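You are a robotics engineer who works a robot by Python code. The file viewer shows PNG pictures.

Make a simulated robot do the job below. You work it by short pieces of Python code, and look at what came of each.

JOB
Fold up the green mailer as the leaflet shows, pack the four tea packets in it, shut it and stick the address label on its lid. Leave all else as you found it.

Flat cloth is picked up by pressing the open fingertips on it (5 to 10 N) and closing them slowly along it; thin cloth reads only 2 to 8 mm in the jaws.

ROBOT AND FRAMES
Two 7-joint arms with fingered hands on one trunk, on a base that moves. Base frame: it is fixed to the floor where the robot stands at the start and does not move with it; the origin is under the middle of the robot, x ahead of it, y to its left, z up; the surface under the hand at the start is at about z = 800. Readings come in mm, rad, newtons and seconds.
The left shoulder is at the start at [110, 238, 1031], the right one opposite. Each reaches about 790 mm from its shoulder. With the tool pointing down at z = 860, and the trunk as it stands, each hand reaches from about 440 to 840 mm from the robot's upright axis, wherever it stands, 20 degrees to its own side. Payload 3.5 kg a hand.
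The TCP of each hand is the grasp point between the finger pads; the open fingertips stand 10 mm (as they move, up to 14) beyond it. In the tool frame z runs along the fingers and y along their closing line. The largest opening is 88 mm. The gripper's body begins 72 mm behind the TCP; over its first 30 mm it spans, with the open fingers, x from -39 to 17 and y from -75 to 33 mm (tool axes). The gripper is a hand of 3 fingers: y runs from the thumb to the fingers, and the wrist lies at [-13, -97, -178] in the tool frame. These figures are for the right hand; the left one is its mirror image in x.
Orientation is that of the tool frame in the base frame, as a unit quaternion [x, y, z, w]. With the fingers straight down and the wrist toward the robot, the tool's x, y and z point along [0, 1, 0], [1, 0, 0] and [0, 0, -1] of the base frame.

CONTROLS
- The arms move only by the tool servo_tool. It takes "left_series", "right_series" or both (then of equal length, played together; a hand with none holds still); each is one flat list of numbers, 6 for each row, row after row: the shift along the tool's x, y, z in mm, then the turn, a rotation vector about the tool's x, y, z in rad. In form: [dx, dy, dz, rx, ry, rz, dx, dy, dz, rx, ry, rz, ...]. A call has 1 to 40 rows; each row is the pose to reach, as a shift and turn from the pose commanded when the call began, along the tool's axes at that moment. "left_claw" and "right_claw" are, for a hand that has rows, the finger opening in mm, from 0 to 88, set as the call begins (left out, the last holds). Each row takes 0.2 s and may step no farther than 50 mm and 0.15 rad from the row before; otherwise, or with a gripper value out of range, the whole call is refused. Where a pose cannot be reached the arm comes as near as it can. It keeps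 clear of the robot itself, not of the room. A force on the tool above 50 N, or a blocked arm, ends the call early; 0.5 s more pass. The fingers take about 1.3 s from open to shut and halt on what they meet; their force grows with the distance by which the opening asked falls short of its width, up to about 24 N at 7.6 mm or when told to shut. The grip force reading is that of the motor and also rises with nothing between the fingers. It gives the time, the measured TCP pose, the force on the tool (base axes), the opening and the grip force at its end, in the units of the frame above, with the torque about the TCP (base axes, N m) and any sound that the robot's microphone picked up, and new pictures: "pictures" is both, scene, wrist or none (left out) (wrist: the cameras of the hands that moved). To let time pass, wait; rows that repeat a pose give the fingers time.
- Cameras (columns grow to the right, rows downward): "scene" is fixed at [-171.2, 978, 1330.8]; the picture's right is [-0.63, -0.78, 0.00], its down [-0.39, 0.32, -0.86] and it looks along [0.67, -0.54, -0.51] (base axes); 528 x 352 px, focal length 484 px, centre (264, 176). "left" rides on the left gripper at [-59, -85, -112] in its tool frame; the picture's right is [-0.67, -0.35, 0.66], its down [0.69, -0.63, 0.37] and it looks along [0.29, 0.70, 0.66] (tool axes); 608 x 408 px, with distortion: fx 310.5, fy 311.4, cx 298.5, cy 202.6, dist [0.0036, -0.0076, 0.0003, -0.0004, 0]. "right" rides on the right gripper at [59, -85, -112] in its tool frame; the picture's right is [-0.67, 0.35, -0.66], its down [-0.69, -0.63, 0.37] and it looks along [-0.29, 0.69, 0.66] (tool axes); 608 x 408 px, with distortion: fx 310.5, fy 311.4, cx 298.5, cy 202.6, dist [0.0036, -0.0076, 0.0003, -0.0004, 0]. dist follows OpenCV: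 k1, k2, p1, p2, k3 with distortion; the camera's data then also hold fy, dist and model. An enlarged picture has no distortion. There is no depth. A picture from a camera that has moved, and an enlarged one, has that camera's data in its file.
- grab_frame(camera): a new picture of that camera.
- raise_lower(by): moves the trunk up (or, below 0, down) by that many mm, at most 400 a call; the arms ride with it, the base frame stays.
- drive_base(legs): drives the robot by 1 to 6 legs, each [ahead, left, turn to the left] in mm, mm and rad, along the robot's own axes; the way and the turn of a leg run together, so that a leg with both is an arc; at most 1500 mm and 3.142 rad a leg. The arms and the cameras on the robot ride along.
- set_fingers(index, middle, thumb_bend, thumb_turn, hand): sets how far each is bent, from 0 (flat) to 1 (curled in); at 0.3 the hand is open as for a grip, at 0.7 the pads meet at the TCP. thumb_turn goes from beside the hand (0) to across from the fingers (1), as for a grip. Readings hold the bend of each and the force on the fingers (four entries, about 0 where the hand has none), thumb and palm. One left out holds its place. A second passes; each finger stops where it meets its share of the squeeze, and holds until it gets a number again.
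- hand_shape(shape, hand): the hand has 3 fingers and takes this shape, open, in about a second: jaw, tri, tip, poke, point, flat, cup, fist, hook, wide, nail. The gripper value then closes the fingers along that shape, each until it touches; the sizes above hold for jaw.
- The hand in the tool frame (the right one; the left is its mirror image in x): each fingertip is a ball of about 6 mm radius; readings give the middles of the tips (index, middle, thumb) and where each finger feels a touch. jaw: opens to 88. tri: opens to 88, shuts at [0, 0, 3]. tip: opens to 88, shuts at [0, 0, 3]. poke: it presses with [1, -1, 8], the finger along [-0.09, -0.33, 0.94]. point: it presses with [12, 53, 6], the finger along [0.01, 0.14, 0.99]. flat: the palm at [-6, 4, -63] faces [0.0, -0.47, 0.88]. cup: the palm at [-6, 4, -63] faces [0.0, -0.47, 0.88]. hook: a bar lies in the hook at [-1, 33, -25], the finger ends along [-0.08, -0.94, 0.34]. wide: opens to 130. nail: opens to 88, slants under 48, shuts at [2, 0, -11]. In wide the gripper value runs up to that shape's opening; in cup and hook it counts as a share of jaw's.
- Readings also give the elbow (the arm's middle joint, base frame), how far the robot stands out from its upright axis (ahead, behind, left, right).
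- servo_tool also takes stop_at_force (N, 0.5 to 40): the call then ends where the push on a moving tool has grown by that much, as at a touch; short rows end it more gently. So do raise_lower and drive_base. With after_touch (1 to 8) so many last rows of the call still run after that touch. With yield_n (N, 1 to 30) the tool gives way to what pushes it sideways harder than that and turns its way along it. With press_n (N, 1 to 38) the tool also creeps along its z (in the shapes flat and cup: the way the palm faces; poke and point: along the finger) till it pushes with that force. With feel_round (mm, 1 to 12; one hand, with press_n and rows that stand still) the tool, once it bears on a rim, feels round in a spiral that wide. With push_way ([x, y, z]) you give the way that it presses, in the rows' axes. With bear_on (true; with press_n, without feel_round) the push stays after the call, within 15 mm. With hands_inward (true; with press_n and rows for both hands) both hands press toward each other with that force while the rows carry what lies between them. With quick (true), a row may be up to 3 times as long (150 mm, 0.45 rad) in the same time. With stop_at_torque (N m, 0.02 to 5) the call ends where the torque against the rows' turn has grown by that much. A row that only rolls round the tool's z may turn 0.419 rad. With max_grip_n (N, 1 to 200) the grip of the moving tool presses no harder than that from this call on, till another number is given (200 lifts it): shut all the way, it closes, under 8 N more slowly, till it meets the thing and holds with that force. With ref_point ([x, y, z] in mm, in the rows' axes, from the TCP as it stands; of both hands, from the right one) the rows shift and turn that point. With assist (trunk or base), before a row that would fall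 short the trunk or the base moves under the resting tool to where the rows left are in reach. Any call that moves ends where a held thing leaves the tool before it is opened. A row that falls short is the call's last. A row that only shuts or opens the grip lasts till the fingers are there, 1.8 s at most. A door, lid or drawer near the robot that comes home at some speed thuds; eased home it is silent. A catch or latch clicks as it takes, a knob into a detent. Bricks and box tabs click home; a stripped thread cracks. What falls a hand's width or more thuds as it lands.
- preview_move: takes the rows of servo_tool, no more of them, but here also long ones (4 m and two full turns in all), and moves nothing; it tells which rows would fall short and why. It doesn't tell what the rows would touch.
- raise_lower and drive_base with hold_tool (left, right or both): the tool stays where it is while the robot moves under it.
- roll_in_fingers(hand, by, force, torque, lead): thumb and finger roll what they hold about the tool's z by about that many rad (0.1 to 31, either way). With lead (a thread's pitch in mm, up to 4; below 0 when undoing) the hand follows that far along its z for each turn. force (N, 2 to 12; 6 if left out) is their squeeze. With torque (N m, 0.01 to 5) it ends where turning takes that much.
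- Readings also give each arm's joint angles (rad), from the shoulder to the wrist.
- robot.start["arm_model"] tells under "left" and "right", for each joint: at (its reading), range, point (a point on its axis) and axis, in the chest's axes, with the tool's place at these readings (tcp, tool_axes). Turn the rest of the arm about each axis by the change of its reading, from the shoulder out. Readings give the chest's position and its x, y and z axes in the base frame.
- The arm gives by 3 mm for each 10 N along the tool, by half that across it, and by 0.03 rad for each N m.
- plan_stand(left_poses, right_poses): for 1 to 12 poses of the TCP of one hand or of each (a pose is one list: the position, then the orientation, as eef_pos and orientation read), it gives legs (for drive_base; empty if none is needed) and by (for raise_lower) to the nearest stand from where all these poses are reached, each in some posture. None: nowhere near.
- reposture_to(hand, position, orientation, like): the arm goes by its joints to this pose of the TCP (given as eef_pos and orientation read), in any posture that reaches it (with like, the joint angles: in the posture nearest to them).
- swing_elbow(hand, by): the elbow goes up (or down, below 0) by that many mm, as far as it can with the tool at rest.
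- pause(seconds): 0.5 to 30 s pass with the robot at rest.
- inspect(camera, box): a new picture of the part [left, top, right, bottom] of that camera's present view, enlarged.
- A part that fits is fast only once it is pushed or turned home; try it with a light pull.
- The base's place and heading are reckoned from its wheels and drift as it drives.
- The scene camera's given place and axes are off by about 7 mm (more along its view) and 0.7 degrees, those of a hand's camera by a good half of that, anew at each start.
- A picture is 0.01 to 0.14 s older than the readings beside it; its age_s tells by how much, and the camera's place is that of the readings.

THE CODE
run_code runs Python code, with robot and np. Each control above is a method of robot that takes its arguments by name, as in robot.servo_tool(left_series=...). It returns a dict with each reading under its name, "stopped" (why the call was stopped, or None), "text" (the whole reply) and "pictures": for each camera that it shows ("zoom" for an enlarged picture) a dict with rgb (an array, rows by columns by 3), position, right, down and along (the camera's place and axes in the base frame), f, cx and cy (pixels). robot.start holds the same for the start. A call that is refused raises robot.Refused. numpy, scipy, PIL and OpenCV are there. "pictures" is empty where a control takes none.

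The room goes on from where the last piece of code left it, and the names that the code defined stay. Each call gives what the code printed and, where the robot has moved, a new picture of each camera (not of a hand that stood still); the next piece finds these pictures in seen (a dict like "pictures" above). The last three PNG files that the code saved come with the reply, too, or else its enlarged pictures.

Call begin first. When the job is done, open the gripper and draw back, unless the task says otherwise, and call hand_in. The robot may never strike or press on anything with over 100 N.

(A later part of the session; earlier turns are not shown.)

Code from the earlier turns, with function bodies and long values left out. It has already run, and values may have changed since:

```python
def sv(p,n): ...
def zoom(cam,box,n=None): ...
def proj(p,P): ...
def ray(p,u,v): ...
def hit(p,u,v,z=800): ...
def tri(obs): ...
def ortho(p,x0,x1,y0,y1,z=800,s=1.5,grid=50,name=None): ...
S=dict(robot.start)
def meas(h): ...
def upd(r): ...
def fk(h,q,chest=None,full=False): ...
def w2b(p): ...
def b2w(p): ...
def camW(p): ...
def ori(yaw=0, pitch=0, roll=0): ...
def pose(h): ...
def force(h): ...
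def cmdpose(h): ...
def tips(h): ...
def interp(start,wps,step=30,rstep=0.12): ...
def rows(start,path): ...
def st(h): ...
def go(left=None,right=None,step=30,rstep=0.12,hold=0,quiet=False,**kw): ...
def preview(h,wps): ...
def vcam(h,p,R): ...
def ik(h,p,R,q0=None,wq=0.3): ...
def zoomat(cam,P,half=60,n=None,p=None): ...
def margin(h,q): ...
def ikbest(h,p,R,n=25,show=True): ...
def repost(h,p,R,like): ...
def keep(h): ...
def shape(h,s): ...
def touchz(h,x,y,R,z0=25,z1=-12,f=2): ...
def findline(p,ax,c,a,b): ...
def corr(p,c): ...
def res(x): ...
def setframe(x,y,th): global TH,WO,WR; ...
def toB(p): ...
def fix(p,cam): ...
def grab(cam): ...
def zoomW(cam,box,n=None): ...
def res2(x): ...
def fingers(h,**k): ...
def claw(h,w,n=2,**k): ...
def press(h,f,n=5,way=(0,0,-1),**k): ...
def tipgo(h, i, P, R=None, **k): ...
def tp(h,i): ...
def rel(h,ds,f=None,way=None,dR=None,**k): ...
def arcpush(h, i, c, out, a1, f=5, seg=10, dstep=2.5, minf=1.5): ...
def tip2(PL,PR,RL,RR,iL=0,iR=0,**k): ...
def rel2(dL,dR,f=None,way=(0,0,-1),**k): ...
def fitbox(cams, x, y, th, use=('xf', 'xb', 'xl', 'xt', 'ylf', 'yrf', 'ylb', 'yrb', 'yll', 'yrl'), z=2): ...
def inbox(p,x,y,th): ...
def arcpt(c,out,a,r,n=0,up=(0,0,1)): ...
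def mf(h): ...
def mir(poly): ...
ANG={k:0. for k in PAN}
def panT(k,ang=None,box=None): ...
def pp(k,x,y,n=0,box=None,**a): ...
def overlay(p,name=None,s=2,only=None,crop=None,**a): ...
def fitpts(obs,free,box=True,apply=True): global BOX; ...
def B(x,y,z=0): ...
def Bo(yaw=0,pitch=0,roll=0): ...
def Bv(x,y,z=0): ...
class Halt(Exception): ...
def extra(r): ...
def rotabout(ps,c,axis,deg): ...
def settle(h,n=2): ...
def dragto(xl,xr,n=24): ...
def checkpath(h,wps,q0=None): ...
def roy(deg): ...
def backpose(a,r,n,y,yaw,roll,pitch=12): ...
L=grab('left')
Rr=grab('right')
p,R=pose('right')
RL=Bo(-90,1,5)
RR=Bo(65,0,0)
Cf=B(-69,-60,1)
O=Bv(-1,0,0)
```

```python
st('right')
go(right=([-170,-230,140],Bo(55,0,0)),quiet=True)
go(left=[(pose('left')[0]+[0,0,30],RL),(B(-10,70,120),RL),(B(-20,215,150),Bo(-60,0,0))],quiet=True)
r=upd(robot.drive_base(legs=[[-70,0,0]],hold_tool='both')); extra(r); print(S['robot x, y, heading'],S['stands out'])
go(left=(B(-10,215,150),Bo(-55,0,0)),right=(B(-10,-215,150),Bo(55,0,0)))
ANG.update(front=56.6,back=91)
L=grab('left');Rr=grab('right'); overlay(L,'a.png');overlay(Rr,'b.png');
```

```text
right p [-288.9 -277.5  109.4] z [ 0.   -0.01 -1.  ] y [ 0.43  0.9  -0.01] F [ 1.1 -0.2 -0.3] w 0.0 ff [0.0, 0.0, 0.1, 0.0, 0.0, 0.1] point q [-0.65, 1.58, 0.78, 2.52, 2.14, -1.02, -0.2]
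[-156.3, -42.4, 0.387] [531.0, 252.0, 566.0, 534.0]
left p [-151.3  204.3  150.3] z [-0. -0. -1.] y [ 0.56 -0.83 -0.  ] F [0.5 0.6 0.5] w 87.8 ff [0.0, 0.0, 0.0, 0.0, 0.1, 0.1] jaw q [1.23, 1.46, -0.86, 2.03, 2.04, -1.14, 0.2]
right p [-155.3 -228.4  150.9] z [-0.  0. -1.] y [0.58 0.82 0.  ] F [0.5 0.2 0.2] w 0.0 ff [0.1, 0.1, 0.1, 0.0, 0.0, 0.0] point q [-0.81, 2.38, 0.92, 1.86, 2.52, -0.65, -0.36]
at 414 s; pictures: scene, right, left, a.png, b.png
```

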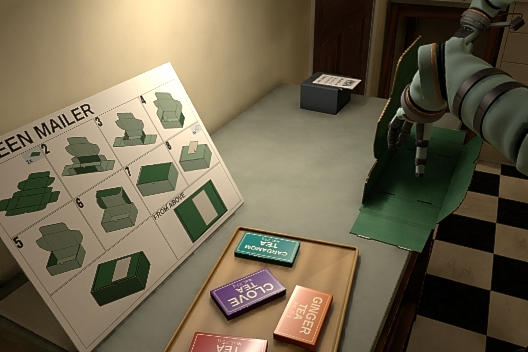

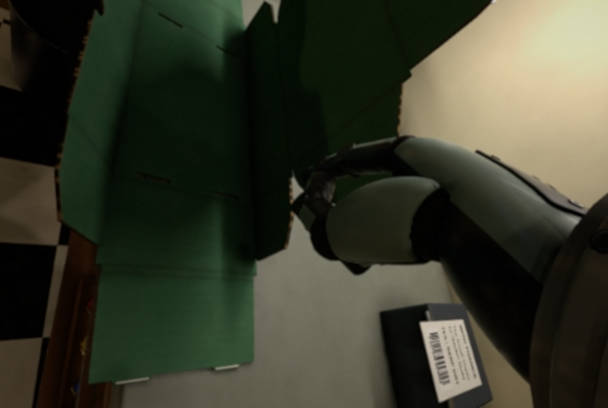

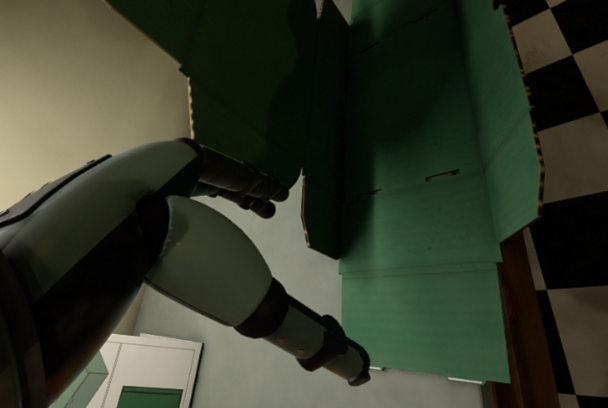

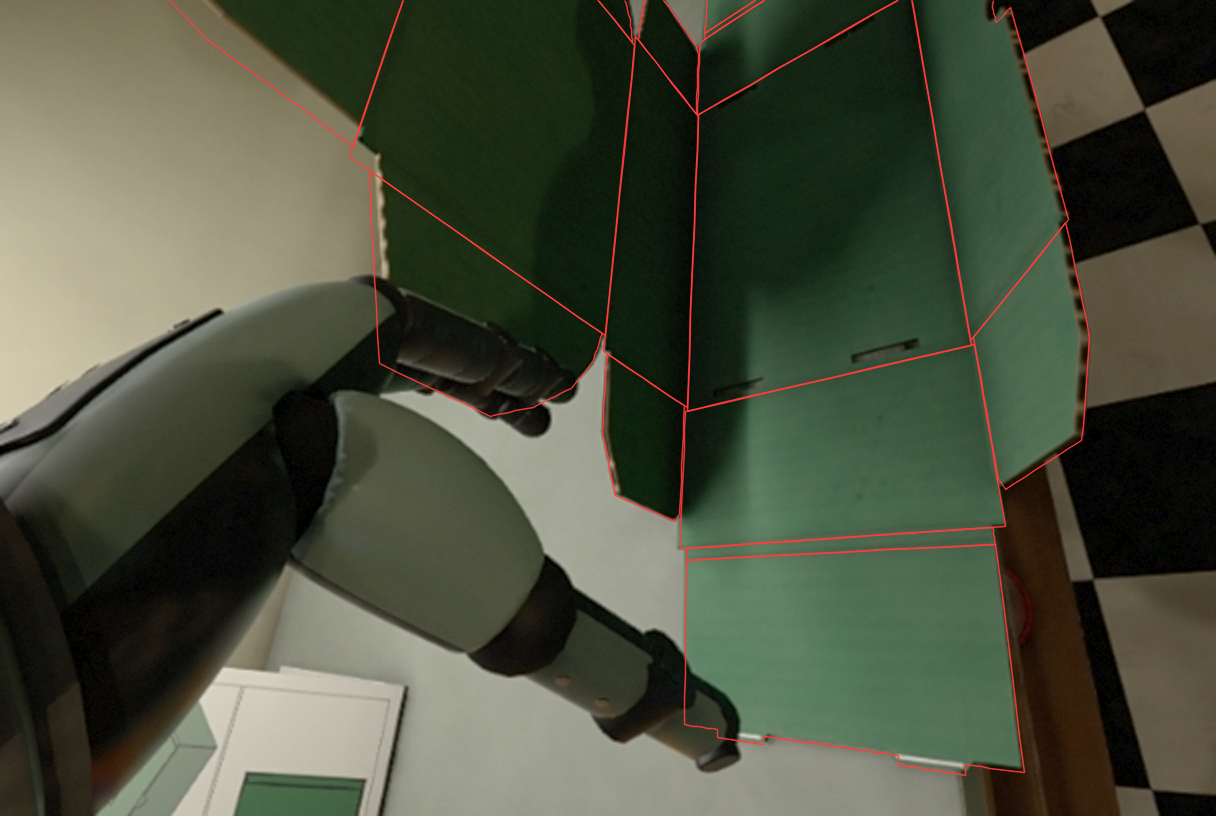

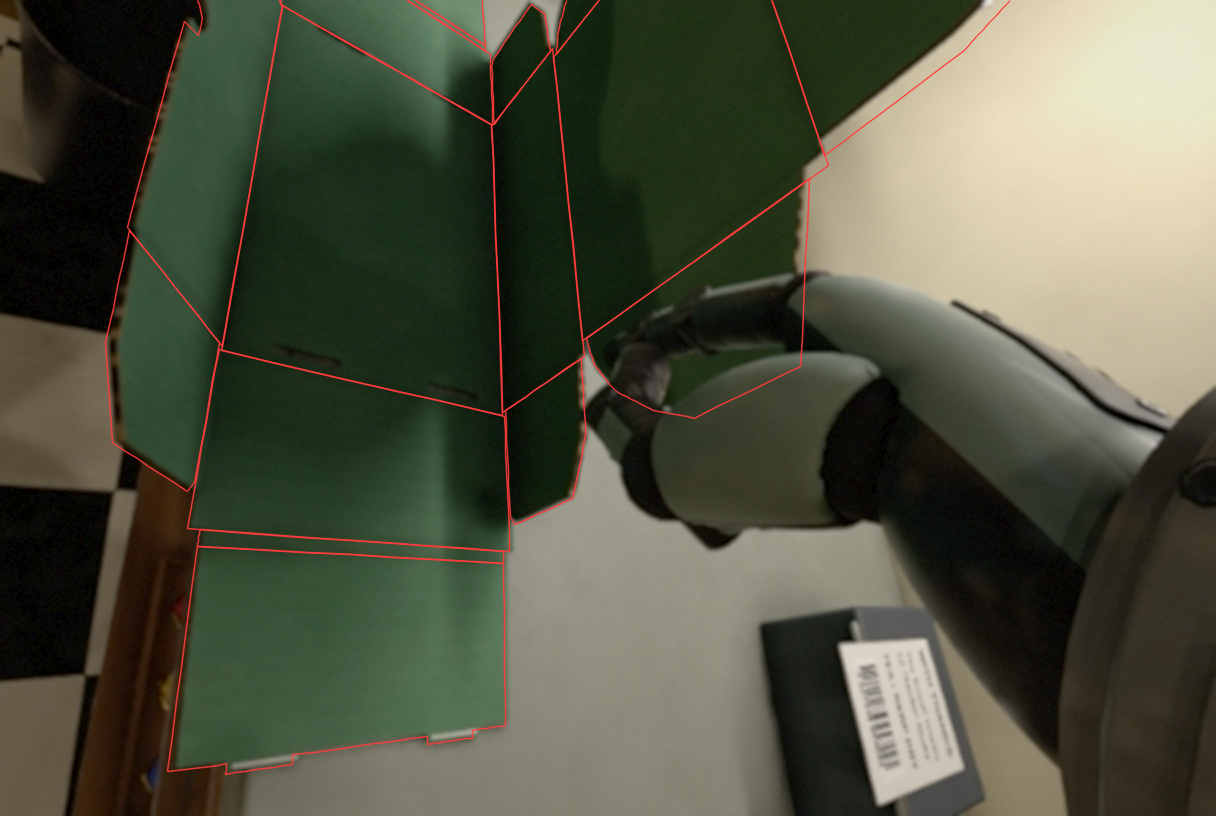

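```python
ANG.update(front=57.5,back=91,lid=-2); BOX=np.array([-143.0,-12.3,-0.011])
go(right=([-210,-350,230],Bo(55,0,0)))
print(b2w(S['right_elbow']))
repost('right',[-210,-350,230],Bo(55,0,0),[1.2,1.4,-0.8,1.9,2.0,-1.2,0.3])
RL=Bo(-90,1,5)
go(left=[(B(0,75,125),RL),(B(6,55,50),RL),(B(6,55,16),RL)])
press('left',22,n=8,bear_on=True); print(S['left_finger forces'],S['right_fingertips'])
RR=Bo(75,0,0); Cf=B(-69,-60,1); O=Bv(-1,0,0)
off=np.array(S['right_fingertips'][0])
checkpath('right',[(p-RR@off,RR) for p in [B(-128,-215,110),B(-128,-60,110),B(-125,-60,52),arcpt(Cf,O,119,58,6)]])
```

```text
right p [-212.2 -349.1  230.7] z [ 0.  0. -1.] y [0.58 0.81 0.  ] F [-0.2  0.4 -0.1] w 0.0 ff [0.0, 0.0, 0.0, 0.0, 0.0, 0.0] point q [-0.56, 1.94, 0.92, 1.86, 2.63, -1.23, -0.3]
[-534.76493517 -521.36511796  394.6       ]
right p [-210.7 -350.2  229. ] z [ 0. -0. -1.] y [ 0.58  0.81 -0.  ] F [ 0.1  0.4 -0.3] w 0.0 ff [0.1, 0.0, 0.1, 0.0, 0.0, 0.0] point q [0.02, 1.93, 0.37, 1.88, 2.66, -1.26, -0.28]
left p [-135.6   42.8   16. ] z [ 0.09 -0.02 -1.  ] y [-0.01 -1.    0.02] F [ 0.7  0.2 -0.2] w 87.8 ff [0.0, 0.1, 0.0, 0.1, 0.0, 0.0] jaw q [1.2, 0.83, -0.98, 1.71, 1.86, -1.18, -0.3]
left p [-136.4   42.5   10. ] z [ 0.09 -0.03 -1.  ] y [-0.01 -1.    0.03] F [-2.5  2.3 21.7] w 82.1 ff [0.1, 14.1, 0.0, 0.0, 7.9, 0.0] jaw q [1.18, 0.83, -0.98, 1.7, 1.86, -1.17, -0.33]
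[[-141.5, -7.1, 9.3], [-127.4, -8.1, 8.8], [-135.9, 93.6, 7.9]]
[0.1, 14.1, 0.0, 0.0, 7.9, 0.0] [[12.2, 51.5, 0.2], [-8.3, -6.2, -47.8], [15.1, 26.4, -21.7]]
[-275. -279.  110.] e 0.0 m 0.21 [-0.39  2.07  0.4   2.17  2.65 -0.79 -0.85]
[-274. -124.  110.] e 0.0 m 0.02 [-0.67  2.55  0.8   2.25  2.4  -0.33 -0.44]
[-271. -124.   52.] e 0.0 m 0.02 [-1.05  2.55  1.01  2.2   1.83 -0.33 -0.06]
[-192. -125.   55.] e 23.6 m 0.02 [-1.13  2.55  1.11  1.96  2.29 -0.42 -0.53]
at 425 s; pictures: scene, right, left
```

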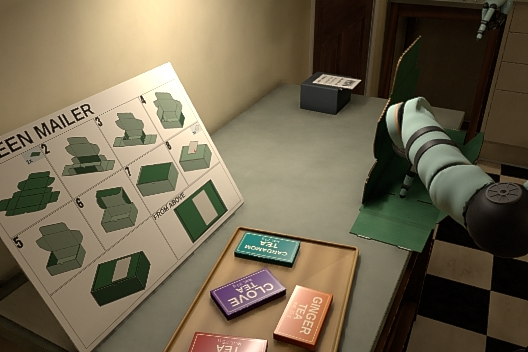

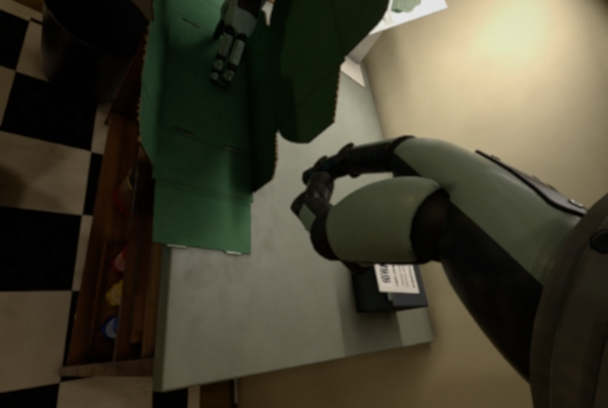

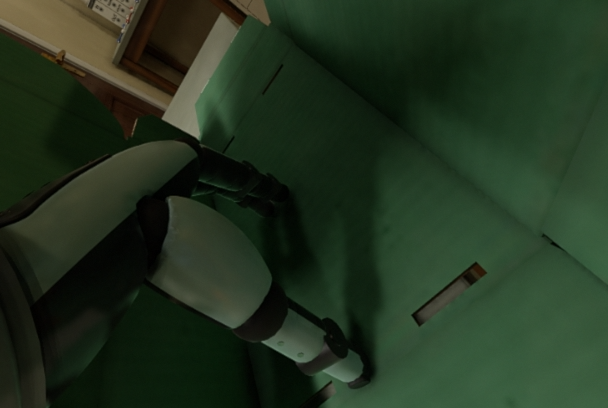

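```python
for p,o in [([-240,-270,220],(20,0,0)),([-260,-260,170],(40,0,0)),([-274,-124,110],(75,0,0))]:
    print(p,o); ikbest('right',p,Bo(*o),n=16)
```

```text
[-240, -270, 220] (20, 0, 0)
    [-0.06  1.99  0.58  2.31 -1.77  1.12 -2.78] m 0.2 elbow [-532. -516.  406.]
    [ 0.76  1.71 -0.11  2.37  1.99 -1.45  1.11] m 0.15 elbow [-503. -534.  340.]
    [ 0.95  1.84 -0.36  2.38 -1.88  1.28 -2.81] m 0.13 elbow [-517. -529.  373.]
    [ 2.59 -0.29  2.12  2.41  1.15  1.91  0.64] m 0.1 elbow [-377.  -34.  439.]
    [ 2.58 -0.29  2.11  2.41 -0.75 -1.92 -1.26] m 0.1 elbow [-377.  -34.  438.]
[-260, -260, 170] (40, 0, 0)
    [ 0.53  1.17  0.19  2.4  -2.28  1.9   2.8 ] m 0.12 elbow [-473. -514.  181.]
    [ 2.52 -0.19  2.26  2.44 -0.69 -2.03 -1.65] m 0.08 elbow [-353.  -60.  439.]
    [ 0.22  2.5  -0.14  2.37 -0.58  0.3   2.57] m 0.06 elbow [-538. -429.  516.]
[-274, -124, 110] (75, 0, 0)
    [ 0.89  1.02 -0.47  2.36 -2.18  1.61  2.65] m 0.16 elbow [-389. -465.  174.]
    [ 1.    1.16 -0.63  2.36  1.88 -1.39  0.4 ] m 0.15 elbow [-388. -481.  218.]
    [-0.67  2.55  0.8   2.25 -0.91  0.33  2.54] m 0.02 elbow [-413. -416.  458.]
at 425 s; pictures: none, as the robot has not moved
```

```python
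go(right=([-270,-290,210],Bo(45,0,0)))
for z_ in (170,200):
    q,e=ik('right',[-270,-190,z_],Bo(45,0,0),[1.3,1.4,-0.8,2.3,1.9,-1.4,0.8]); print(np.round(q,2),e)
q,e=ik('right',[-255,-190,200],Bo(45,0,0),[1.3,1.4,-0.8,2.3,1.9,-1.4,0.8]); print(np.round(q,2),e)
repost('right',[-255,-190,200],Bo(45,0,0),q)
```

```text
right p [-268.2 -288.4  211.1] z [-0.  0. -1.] y [0.71 0.7  0.  ] F [-0.4 -0.3 -0.8] w 0.0 ff [0.0, 0.0, 0.0, 0.0, 0.1, 0.1] point q [-0.02, 1.7, 0.6, 2.28, 2.27, -1.3, 0.36]
[ 1.05  1.56 -0.53  2.49  1.88 -1.27  0.86] 0.00327641686029659
[ 1.27  1.65 -0.67  2.47  1.99 -1.23  0.82] 0.0003896285429451665
[ 1.27  1.6  -0.68  2.42  1.99 -1.26  0.81] 0.0003056281883810491
right p [-255.6 -189.3  199.9] z [-0. -0. -1.] y [ 0.72  0.7  -0.  ] F [ 0.4 -0.1 -1.2] w 0.0 ff [0.2, 0.0, 0.0, 0.1, 0.1, 0.0] point q [1.32, 1.63, -0.7, 2.44, 2.01, -1.25, 0.82]
at 429 s; pictures: scene, right, left
```

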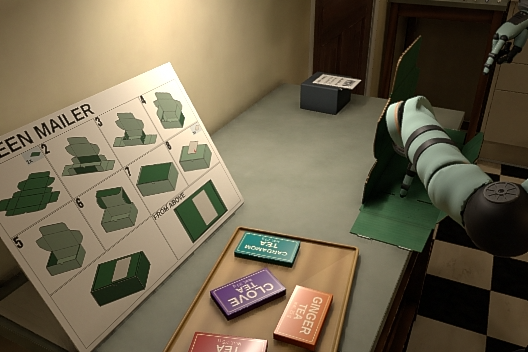

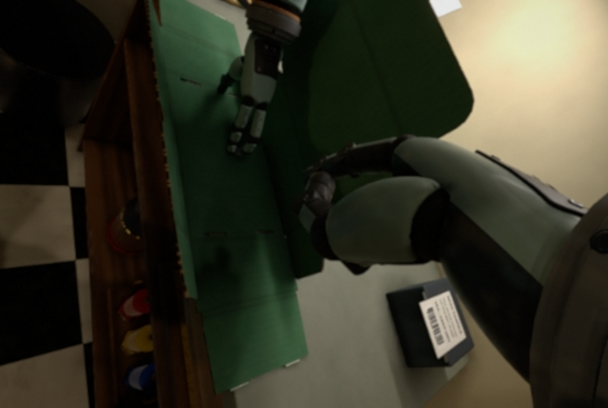

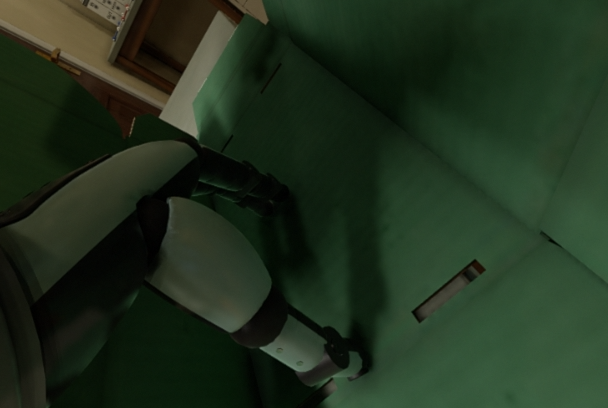

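```python
RR=Bo(78,0,0)
tipgo('right',0,[B(-105,-70,130),B(-124,-62,90),B(-124,-62,52)],RR)
tipgo('right',0,[B(-110,-62,52),arcpt(Cf,O,75,58,7),arcpt(Cf,O,90,58,6),arcpt(Cf,O,105,58,6),arcpt(Cf,O,120,58,6)],RR,step=6,hold=3); print(mf('right'),S['right_finger forces'],S['left_finger forces'])
overlay(grab('right'),'a.png',front=118)
upd(robot.pause(seconds=6)); print(force('right'),S['right_finger forces'])
tipgo('right',0,[arcpt(Cf,O,105,58,6),arcpt(Cf,O,90,58,6),arcpt(Cf,O,70,60,10)],RR,step=8,hold=2)
ANG.update(front=90)
L=grab('left');Rr=grab('right'); overlay(L,'b.png');overlay(Rr,'c.png');
```

```text
right p [-266.  -127.3   52.9] z [ 0.  0. -1.] y [0.21 0.98 0.  ] F [0.6 0.5 0.8] w 0.0 ff [0.0, 0.0, 0.0, 0.0, 0.0, 0.0] point q [1.0, 1.2, -0.85, 2.32, 1.75, -1.16, 0.2]
right p [-188.9 -123.9   54.5] z [ 0.  0. -1.] y [0.22 0.98 0.  ] F [-3.9  0.   0.9] w 0.0 ff [3.7, 0.0, 0.0, 0.0, 0.0, 0.0] point q [1.1, 1.08, -0.86, 2.01, 1.89, -1.22, 0.02]
[-4.1 -1.2  0.6] [3.7, 0.0, 0.0, 0.0, 0.0, 0.0] [0.0, 11.6, 0.1, 0.1, 9.5, 0.0]
[-1.99468836 -0.34816427  1.3       ] [2.5, 0.0, 0.0, 0.0, 0.0, 0.0]
right p [-242.7 -125.2   50. ] z [ 0.01 -0.   -1.  ] y [ 0.22  0.98 -0.  ] F [ 0.8 -0.1 -0.2] w 80.7 ff [0.0, 0.0, 0.0, 0.1, 0.0, 0.0] point q [1.02, 1.16, -0.84, 2.23, 1.77, -1.19, 0.15]
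at 447 s; pictures: scene, right, a.png, b.png, c.png
```

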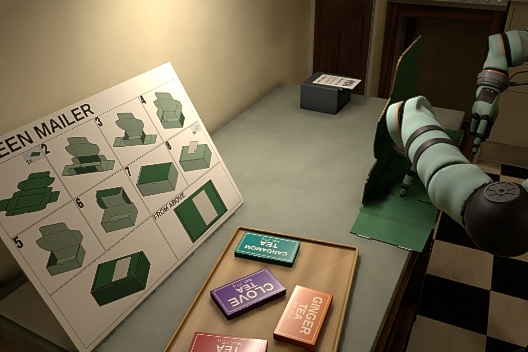

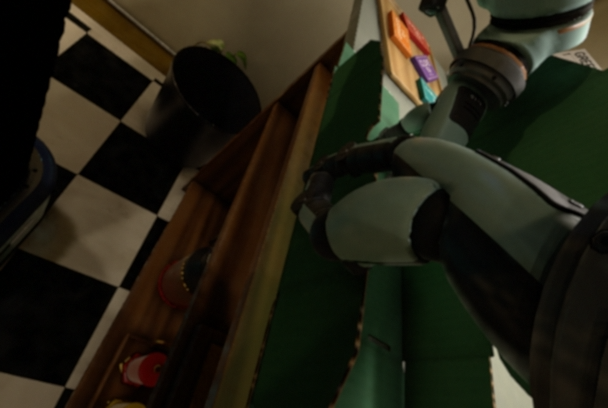

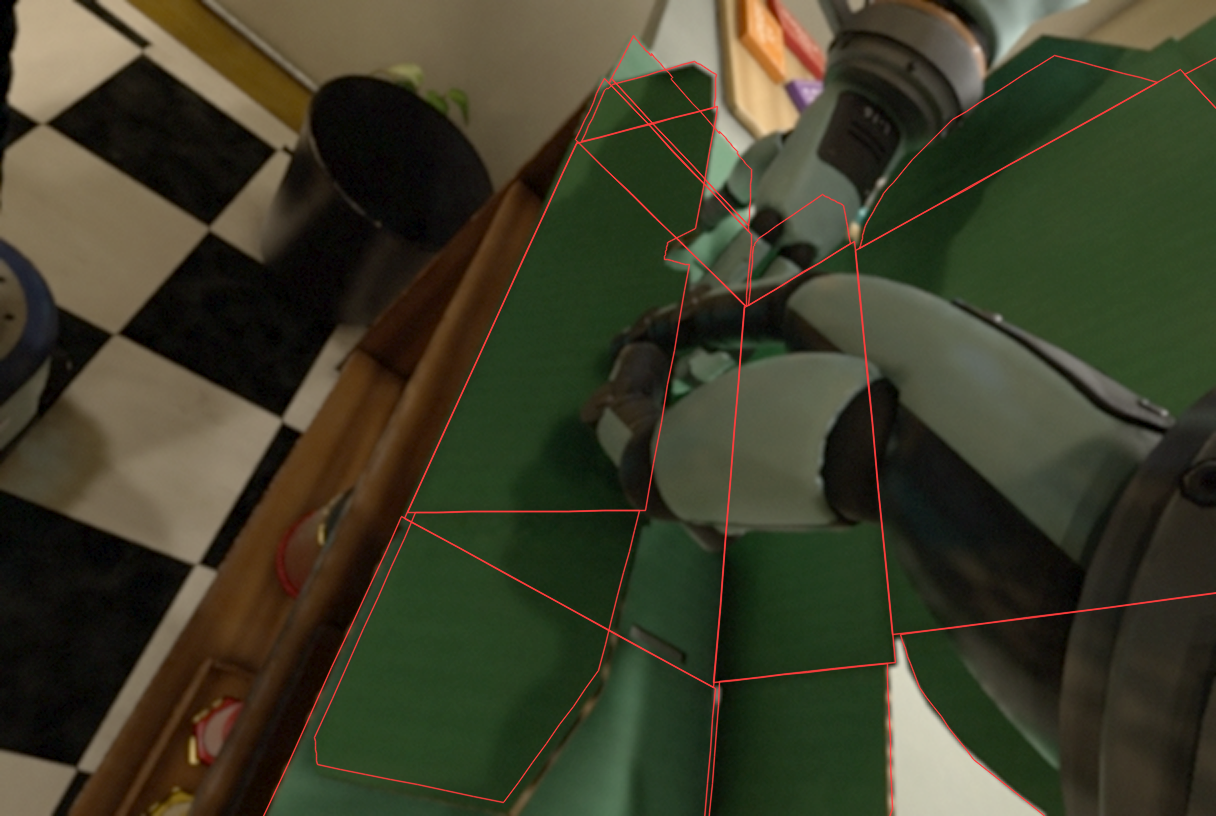

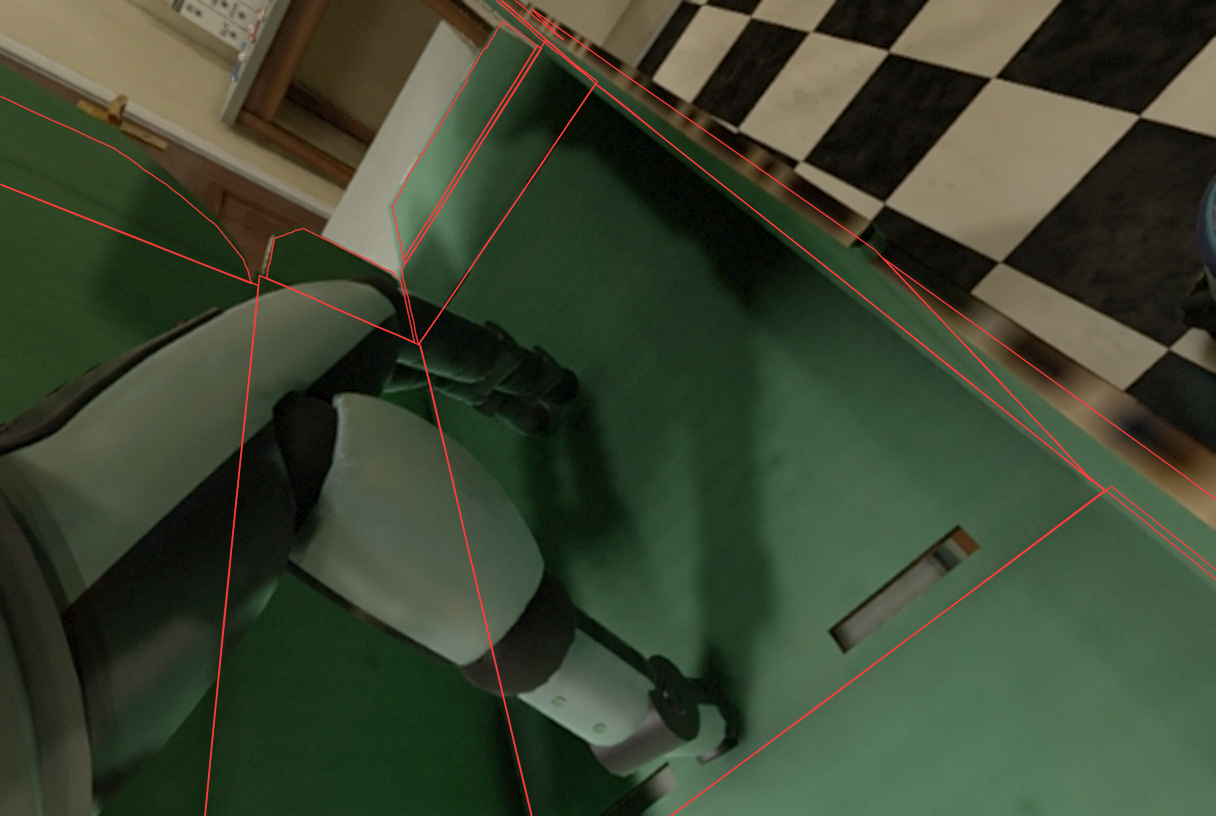

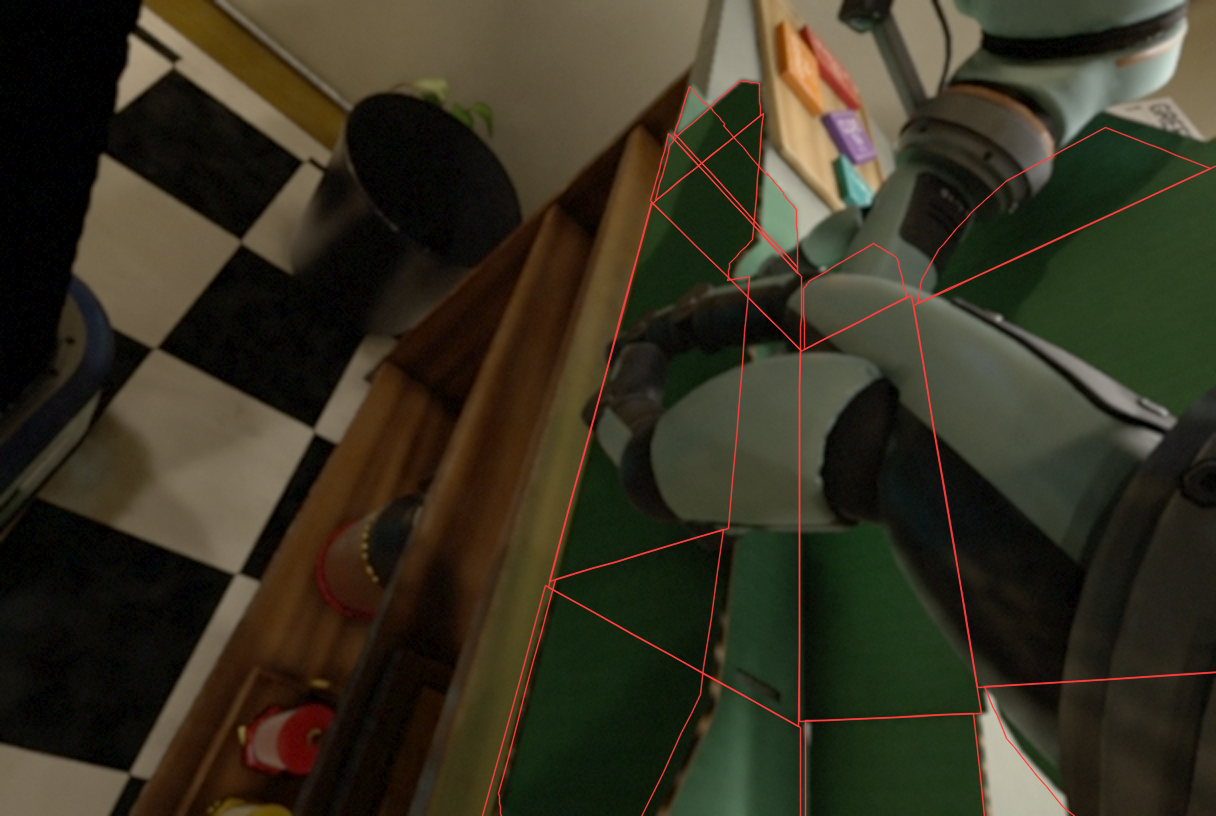

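```python
ANG.update(front=91.5)
def earpath(sx,sy,a,r=50,n=6.5,z=38):
    # sx: -1 front, +1 back; sy: +1 left, -1 right
    return arcpt(B(69*sx,110*sy,z),Bv(0,sy,0),a,r,n,up=Bv(-sx,0,0))
RR=Bo(80,8,0)
tipgo('right',0,[B(-100,-120,50),earpath(-1,-1,0,50,22)],RR,quiet=True)
tipgo('right',0,[earpath(-1,-1,a) for a in range(0,61,10)],RR,step=6,hold=2); print(mf('right'),S['right_finger forces'],S['left_finger forces'])
tipgo('right',0,[earpath(-1,-1,a) for a in range(70,121,10)],RR,step=6,hold=2); print(mf('right'),S['right_finger forces'],S['left_finger forces'])
overlay(grab('right'),'a.png',efR=118)
upd(robot.pause(seconds=6)); print(force('right'),S['right_finger forces'])
tipgo('right',0,[earpath(-1,-1,a) for a in (105,90,70)]+[B(-20,-175,70)],RR,step=8,hold=2)
ANG.update(efR=90)
L=grab('left');Rr=grab('right'); overlay(L,'b.png');overlay(Rr,'c.png');
```

```text
right p [-171.1 -205.8   30.2] z [ 0.03  0.13 -0.99] y [0.18 0.97 0.14] F [-0.8 -0.8  0.8] w 0.2 ff [0.8, 0.0, 0.0, 0.0, 0.1, 0.1] point q [0.85, 1.2, -0.69, 1.86, 2.16, -1.15, -0.51]
[-1.2 -1.5  0.2] [0.8, 0.0, 0.0, 0.0, 0.1, 0.1] [0.0, 12.7, 0.1, 0.0, 11.0, 0.1]
right p [-165.8 -156.2   30.8] z [ 0.03  0.14 -0.99] y [0.18 0.97 0.14] F [ 0.7 -0.9 -0.4] w 0.2 ff [1.0, 0.0, 0.0, 0.1, 0.0, 0.0] point q [0.94, 1.1, -0.76, 1.88, 2.02, -1.12, -0.36]
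[ 0.7 -1.   0. ] [1.0, 0.0, 0.0, 0.1, 0.0, 0.0] [0.0, 14.3, 0.1, 0.0, 9.3, 0.0]
[ 0.67210845 -0.71990988  0.        ] [0.6, 0.0, 0.0, 0.1, 0.0, 0.0]
right p [-161.  -240.7   61.2] z [ 0.03  0.14 -0.99] y [0.18 0.97 0.14] F [-0.4 -0.7 -0.2] w 80.5 ff [0.0, 0.1, 0.1, 0.1, 0.1, 0.1] point q [0.86, 1.28, -0.63, 1.8, 2.31, -1.25, -0.57]
at 468 s; pictures: scene, right, a.png, b.png, c.png
```

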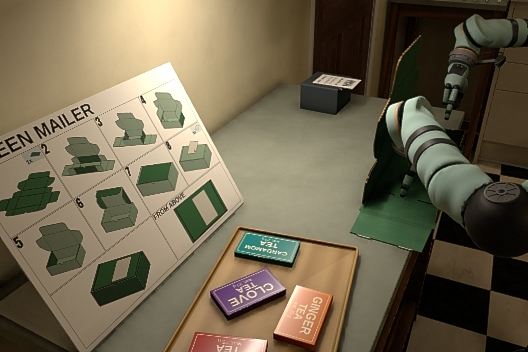

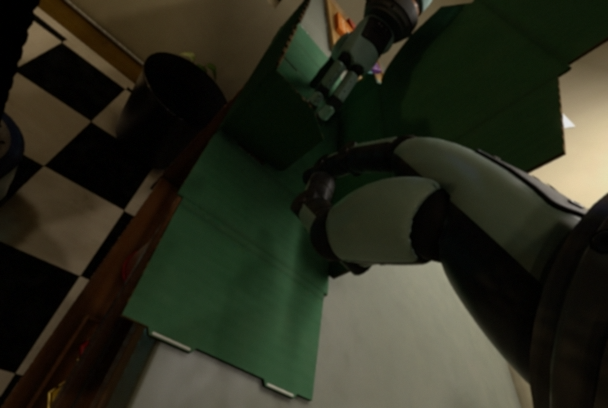

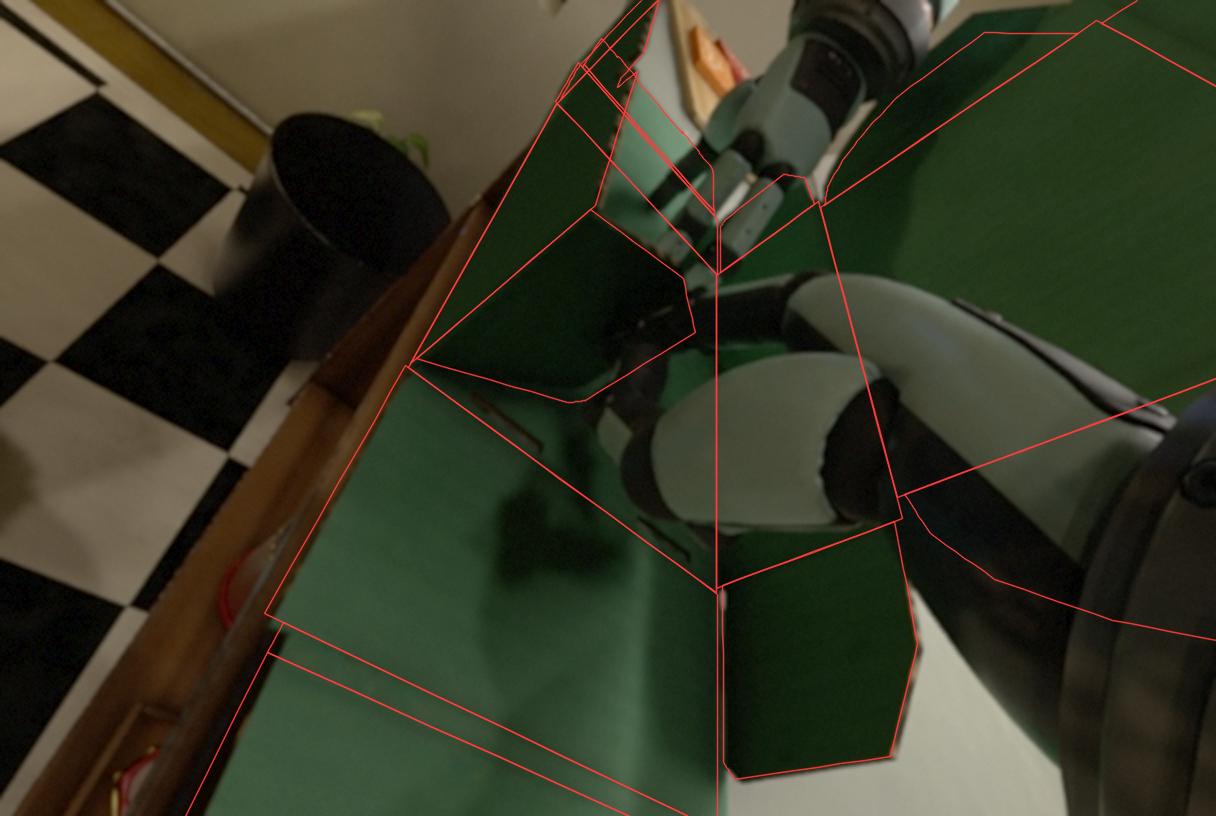

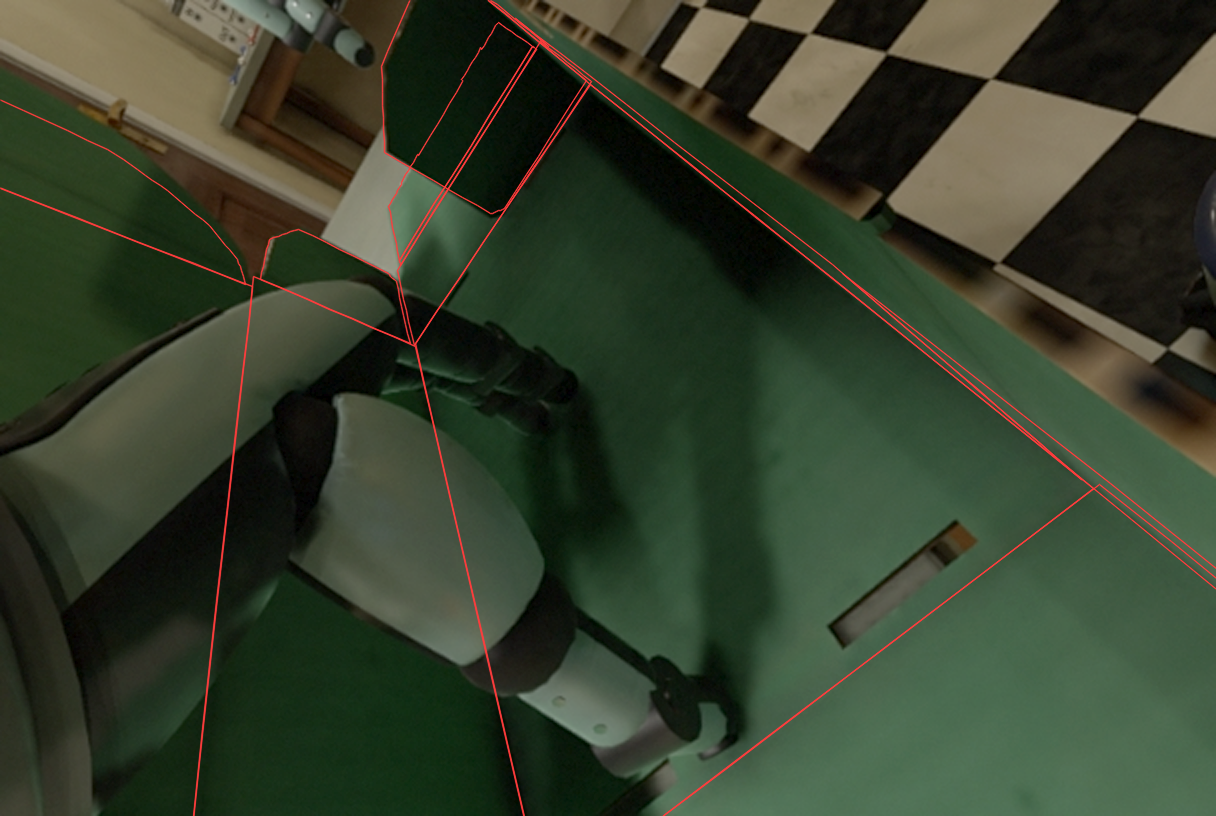

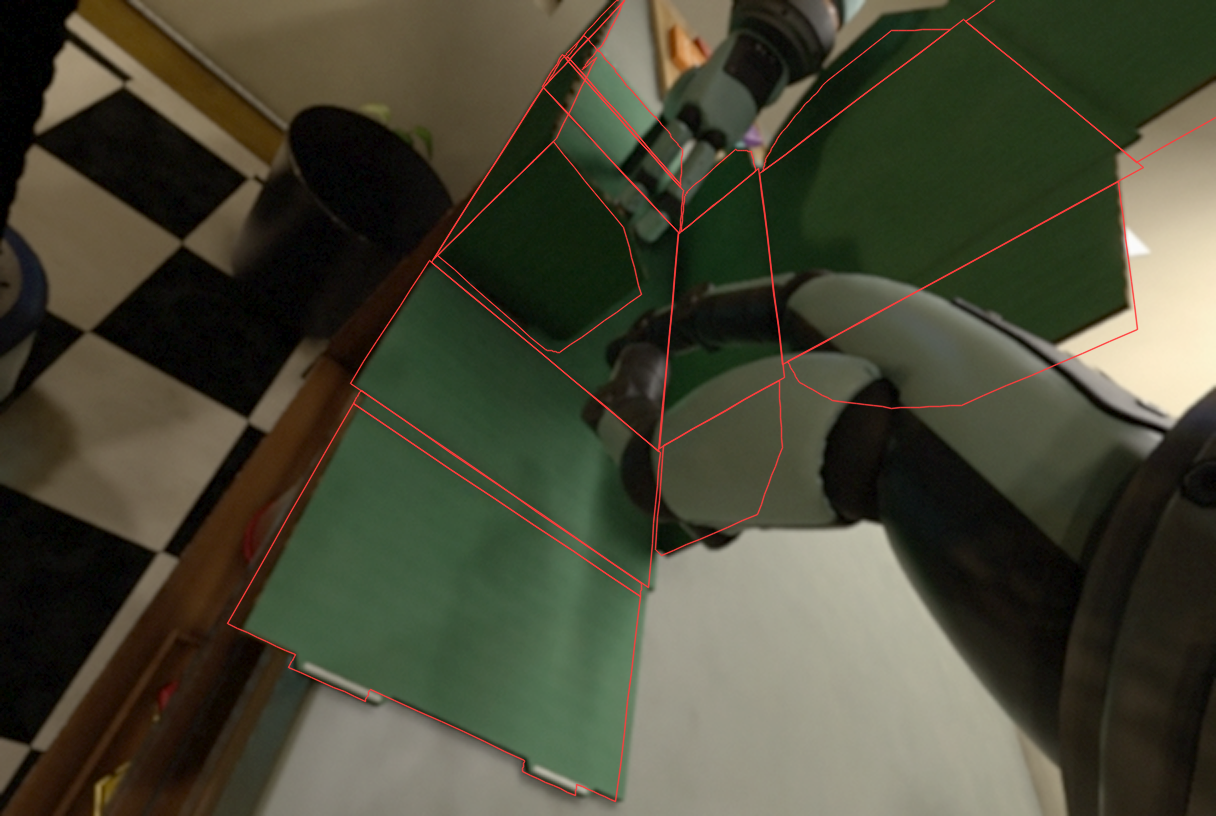

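```python
RR=Bo(75,12,0)
tipgo('right',0,[B(30,-200,45),B(92,-200,40),earpath(1,-1,0,52,20)],RR)
tipgo('right',0,[earpath(1,-1,a,52) for a in range(0,61,10)],RR,step=6,hold=2); print(mf('right'),S['right_finger forces'],S['left_finger forces'])
tipgo('right',0,[earpath(1,-1,a,52) for a in range(70,121,10)],RR,step=6,hold=2); print(mf('right'),S['right_finger forces'],S['left_finger forces'])
overlay(grab('left'),'a.png',ebR=118)
upd(robot.pause(seconds=6)); print(force('right'),S['right_finger forces'])
tipgo('right',0,[earpath(1,-1,a,52) for a in (105,90,70)]+[B(0,-185,70)],RR,step=8,hold=2)
ANG.update(ebR=90)
L=grab('left');Rr=grab('right'); overlay(L,'b.png');overlay(Rr,'c.png');
```

```text
right p [ -58.8 -228.7   27.3] z [ 0.05  0.2  -0.98] y [0.27 0.94 0.2 ] F [0.4 0.5 0.2] w 80.5 ff [0.0, 0.1, 0.1, 0.0, 0.1, 0.0] point q [1.02, 0.98, -0.68, 1.32, 2.28, -1.31, -0.69]
right p [-120.7 -207.4   24.7] z [ 0.06  0.2  -0.98] y [0.27 0.94 0.21] F [-0.  -1.1  0. ] w 80.5 ff [0.9, 0.0, 0.0, 0.0, 0.1, 0.0] point q [0.88, 1.1, -0.68, 1.66, 2.18, -1.13, -0.58]
[ 0.7 -0.4 -0.1] [0.9, 0.0, 0.0, 0.0, 0.1, 0.0] [0.1, 14.5, 0.0, 0.1, 9.2, 0.0]
right p [-124.  -155.    26.8] z [ 0.06  0.2  -0.98] y [0.27 0.94 0.21] F [-0.2 -0.3 -0.7] w 0.0 ff [0.9, 0.0, 0.1, 0.0, 0.1, 0.0] point q [0.94, 1.03, -0.74, 1.73, 2.02, -1.06, -0.43]
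[ 0.1 -1.  -0.1] [0.9, 0.0, 0.1, 0.0, 0.1, 0.0] [0.1, 12.1, 0.0, 0.0, 11.5, 0.0]
[-0.51062245 -0.43504565 -0.4       ] [0.7, 0.0, 0.0, 0.0, 0.0, 0.0]
right p [-149.5 -250.8   59.5] z [ 0.05  0.2  -0.98] y [0.25 0.94 0.21] F [-0.8 -0.4  0.3] w 0.0 ff [0.0, 0.1, 0.1, 0.0, 0.0, 0.1] point q [0.79, 1.26, -0.57, 1.76, 2.32, -1.18, -0.62]
at 490 s; pictures: scene, right, a.png, b.png, c.png
```

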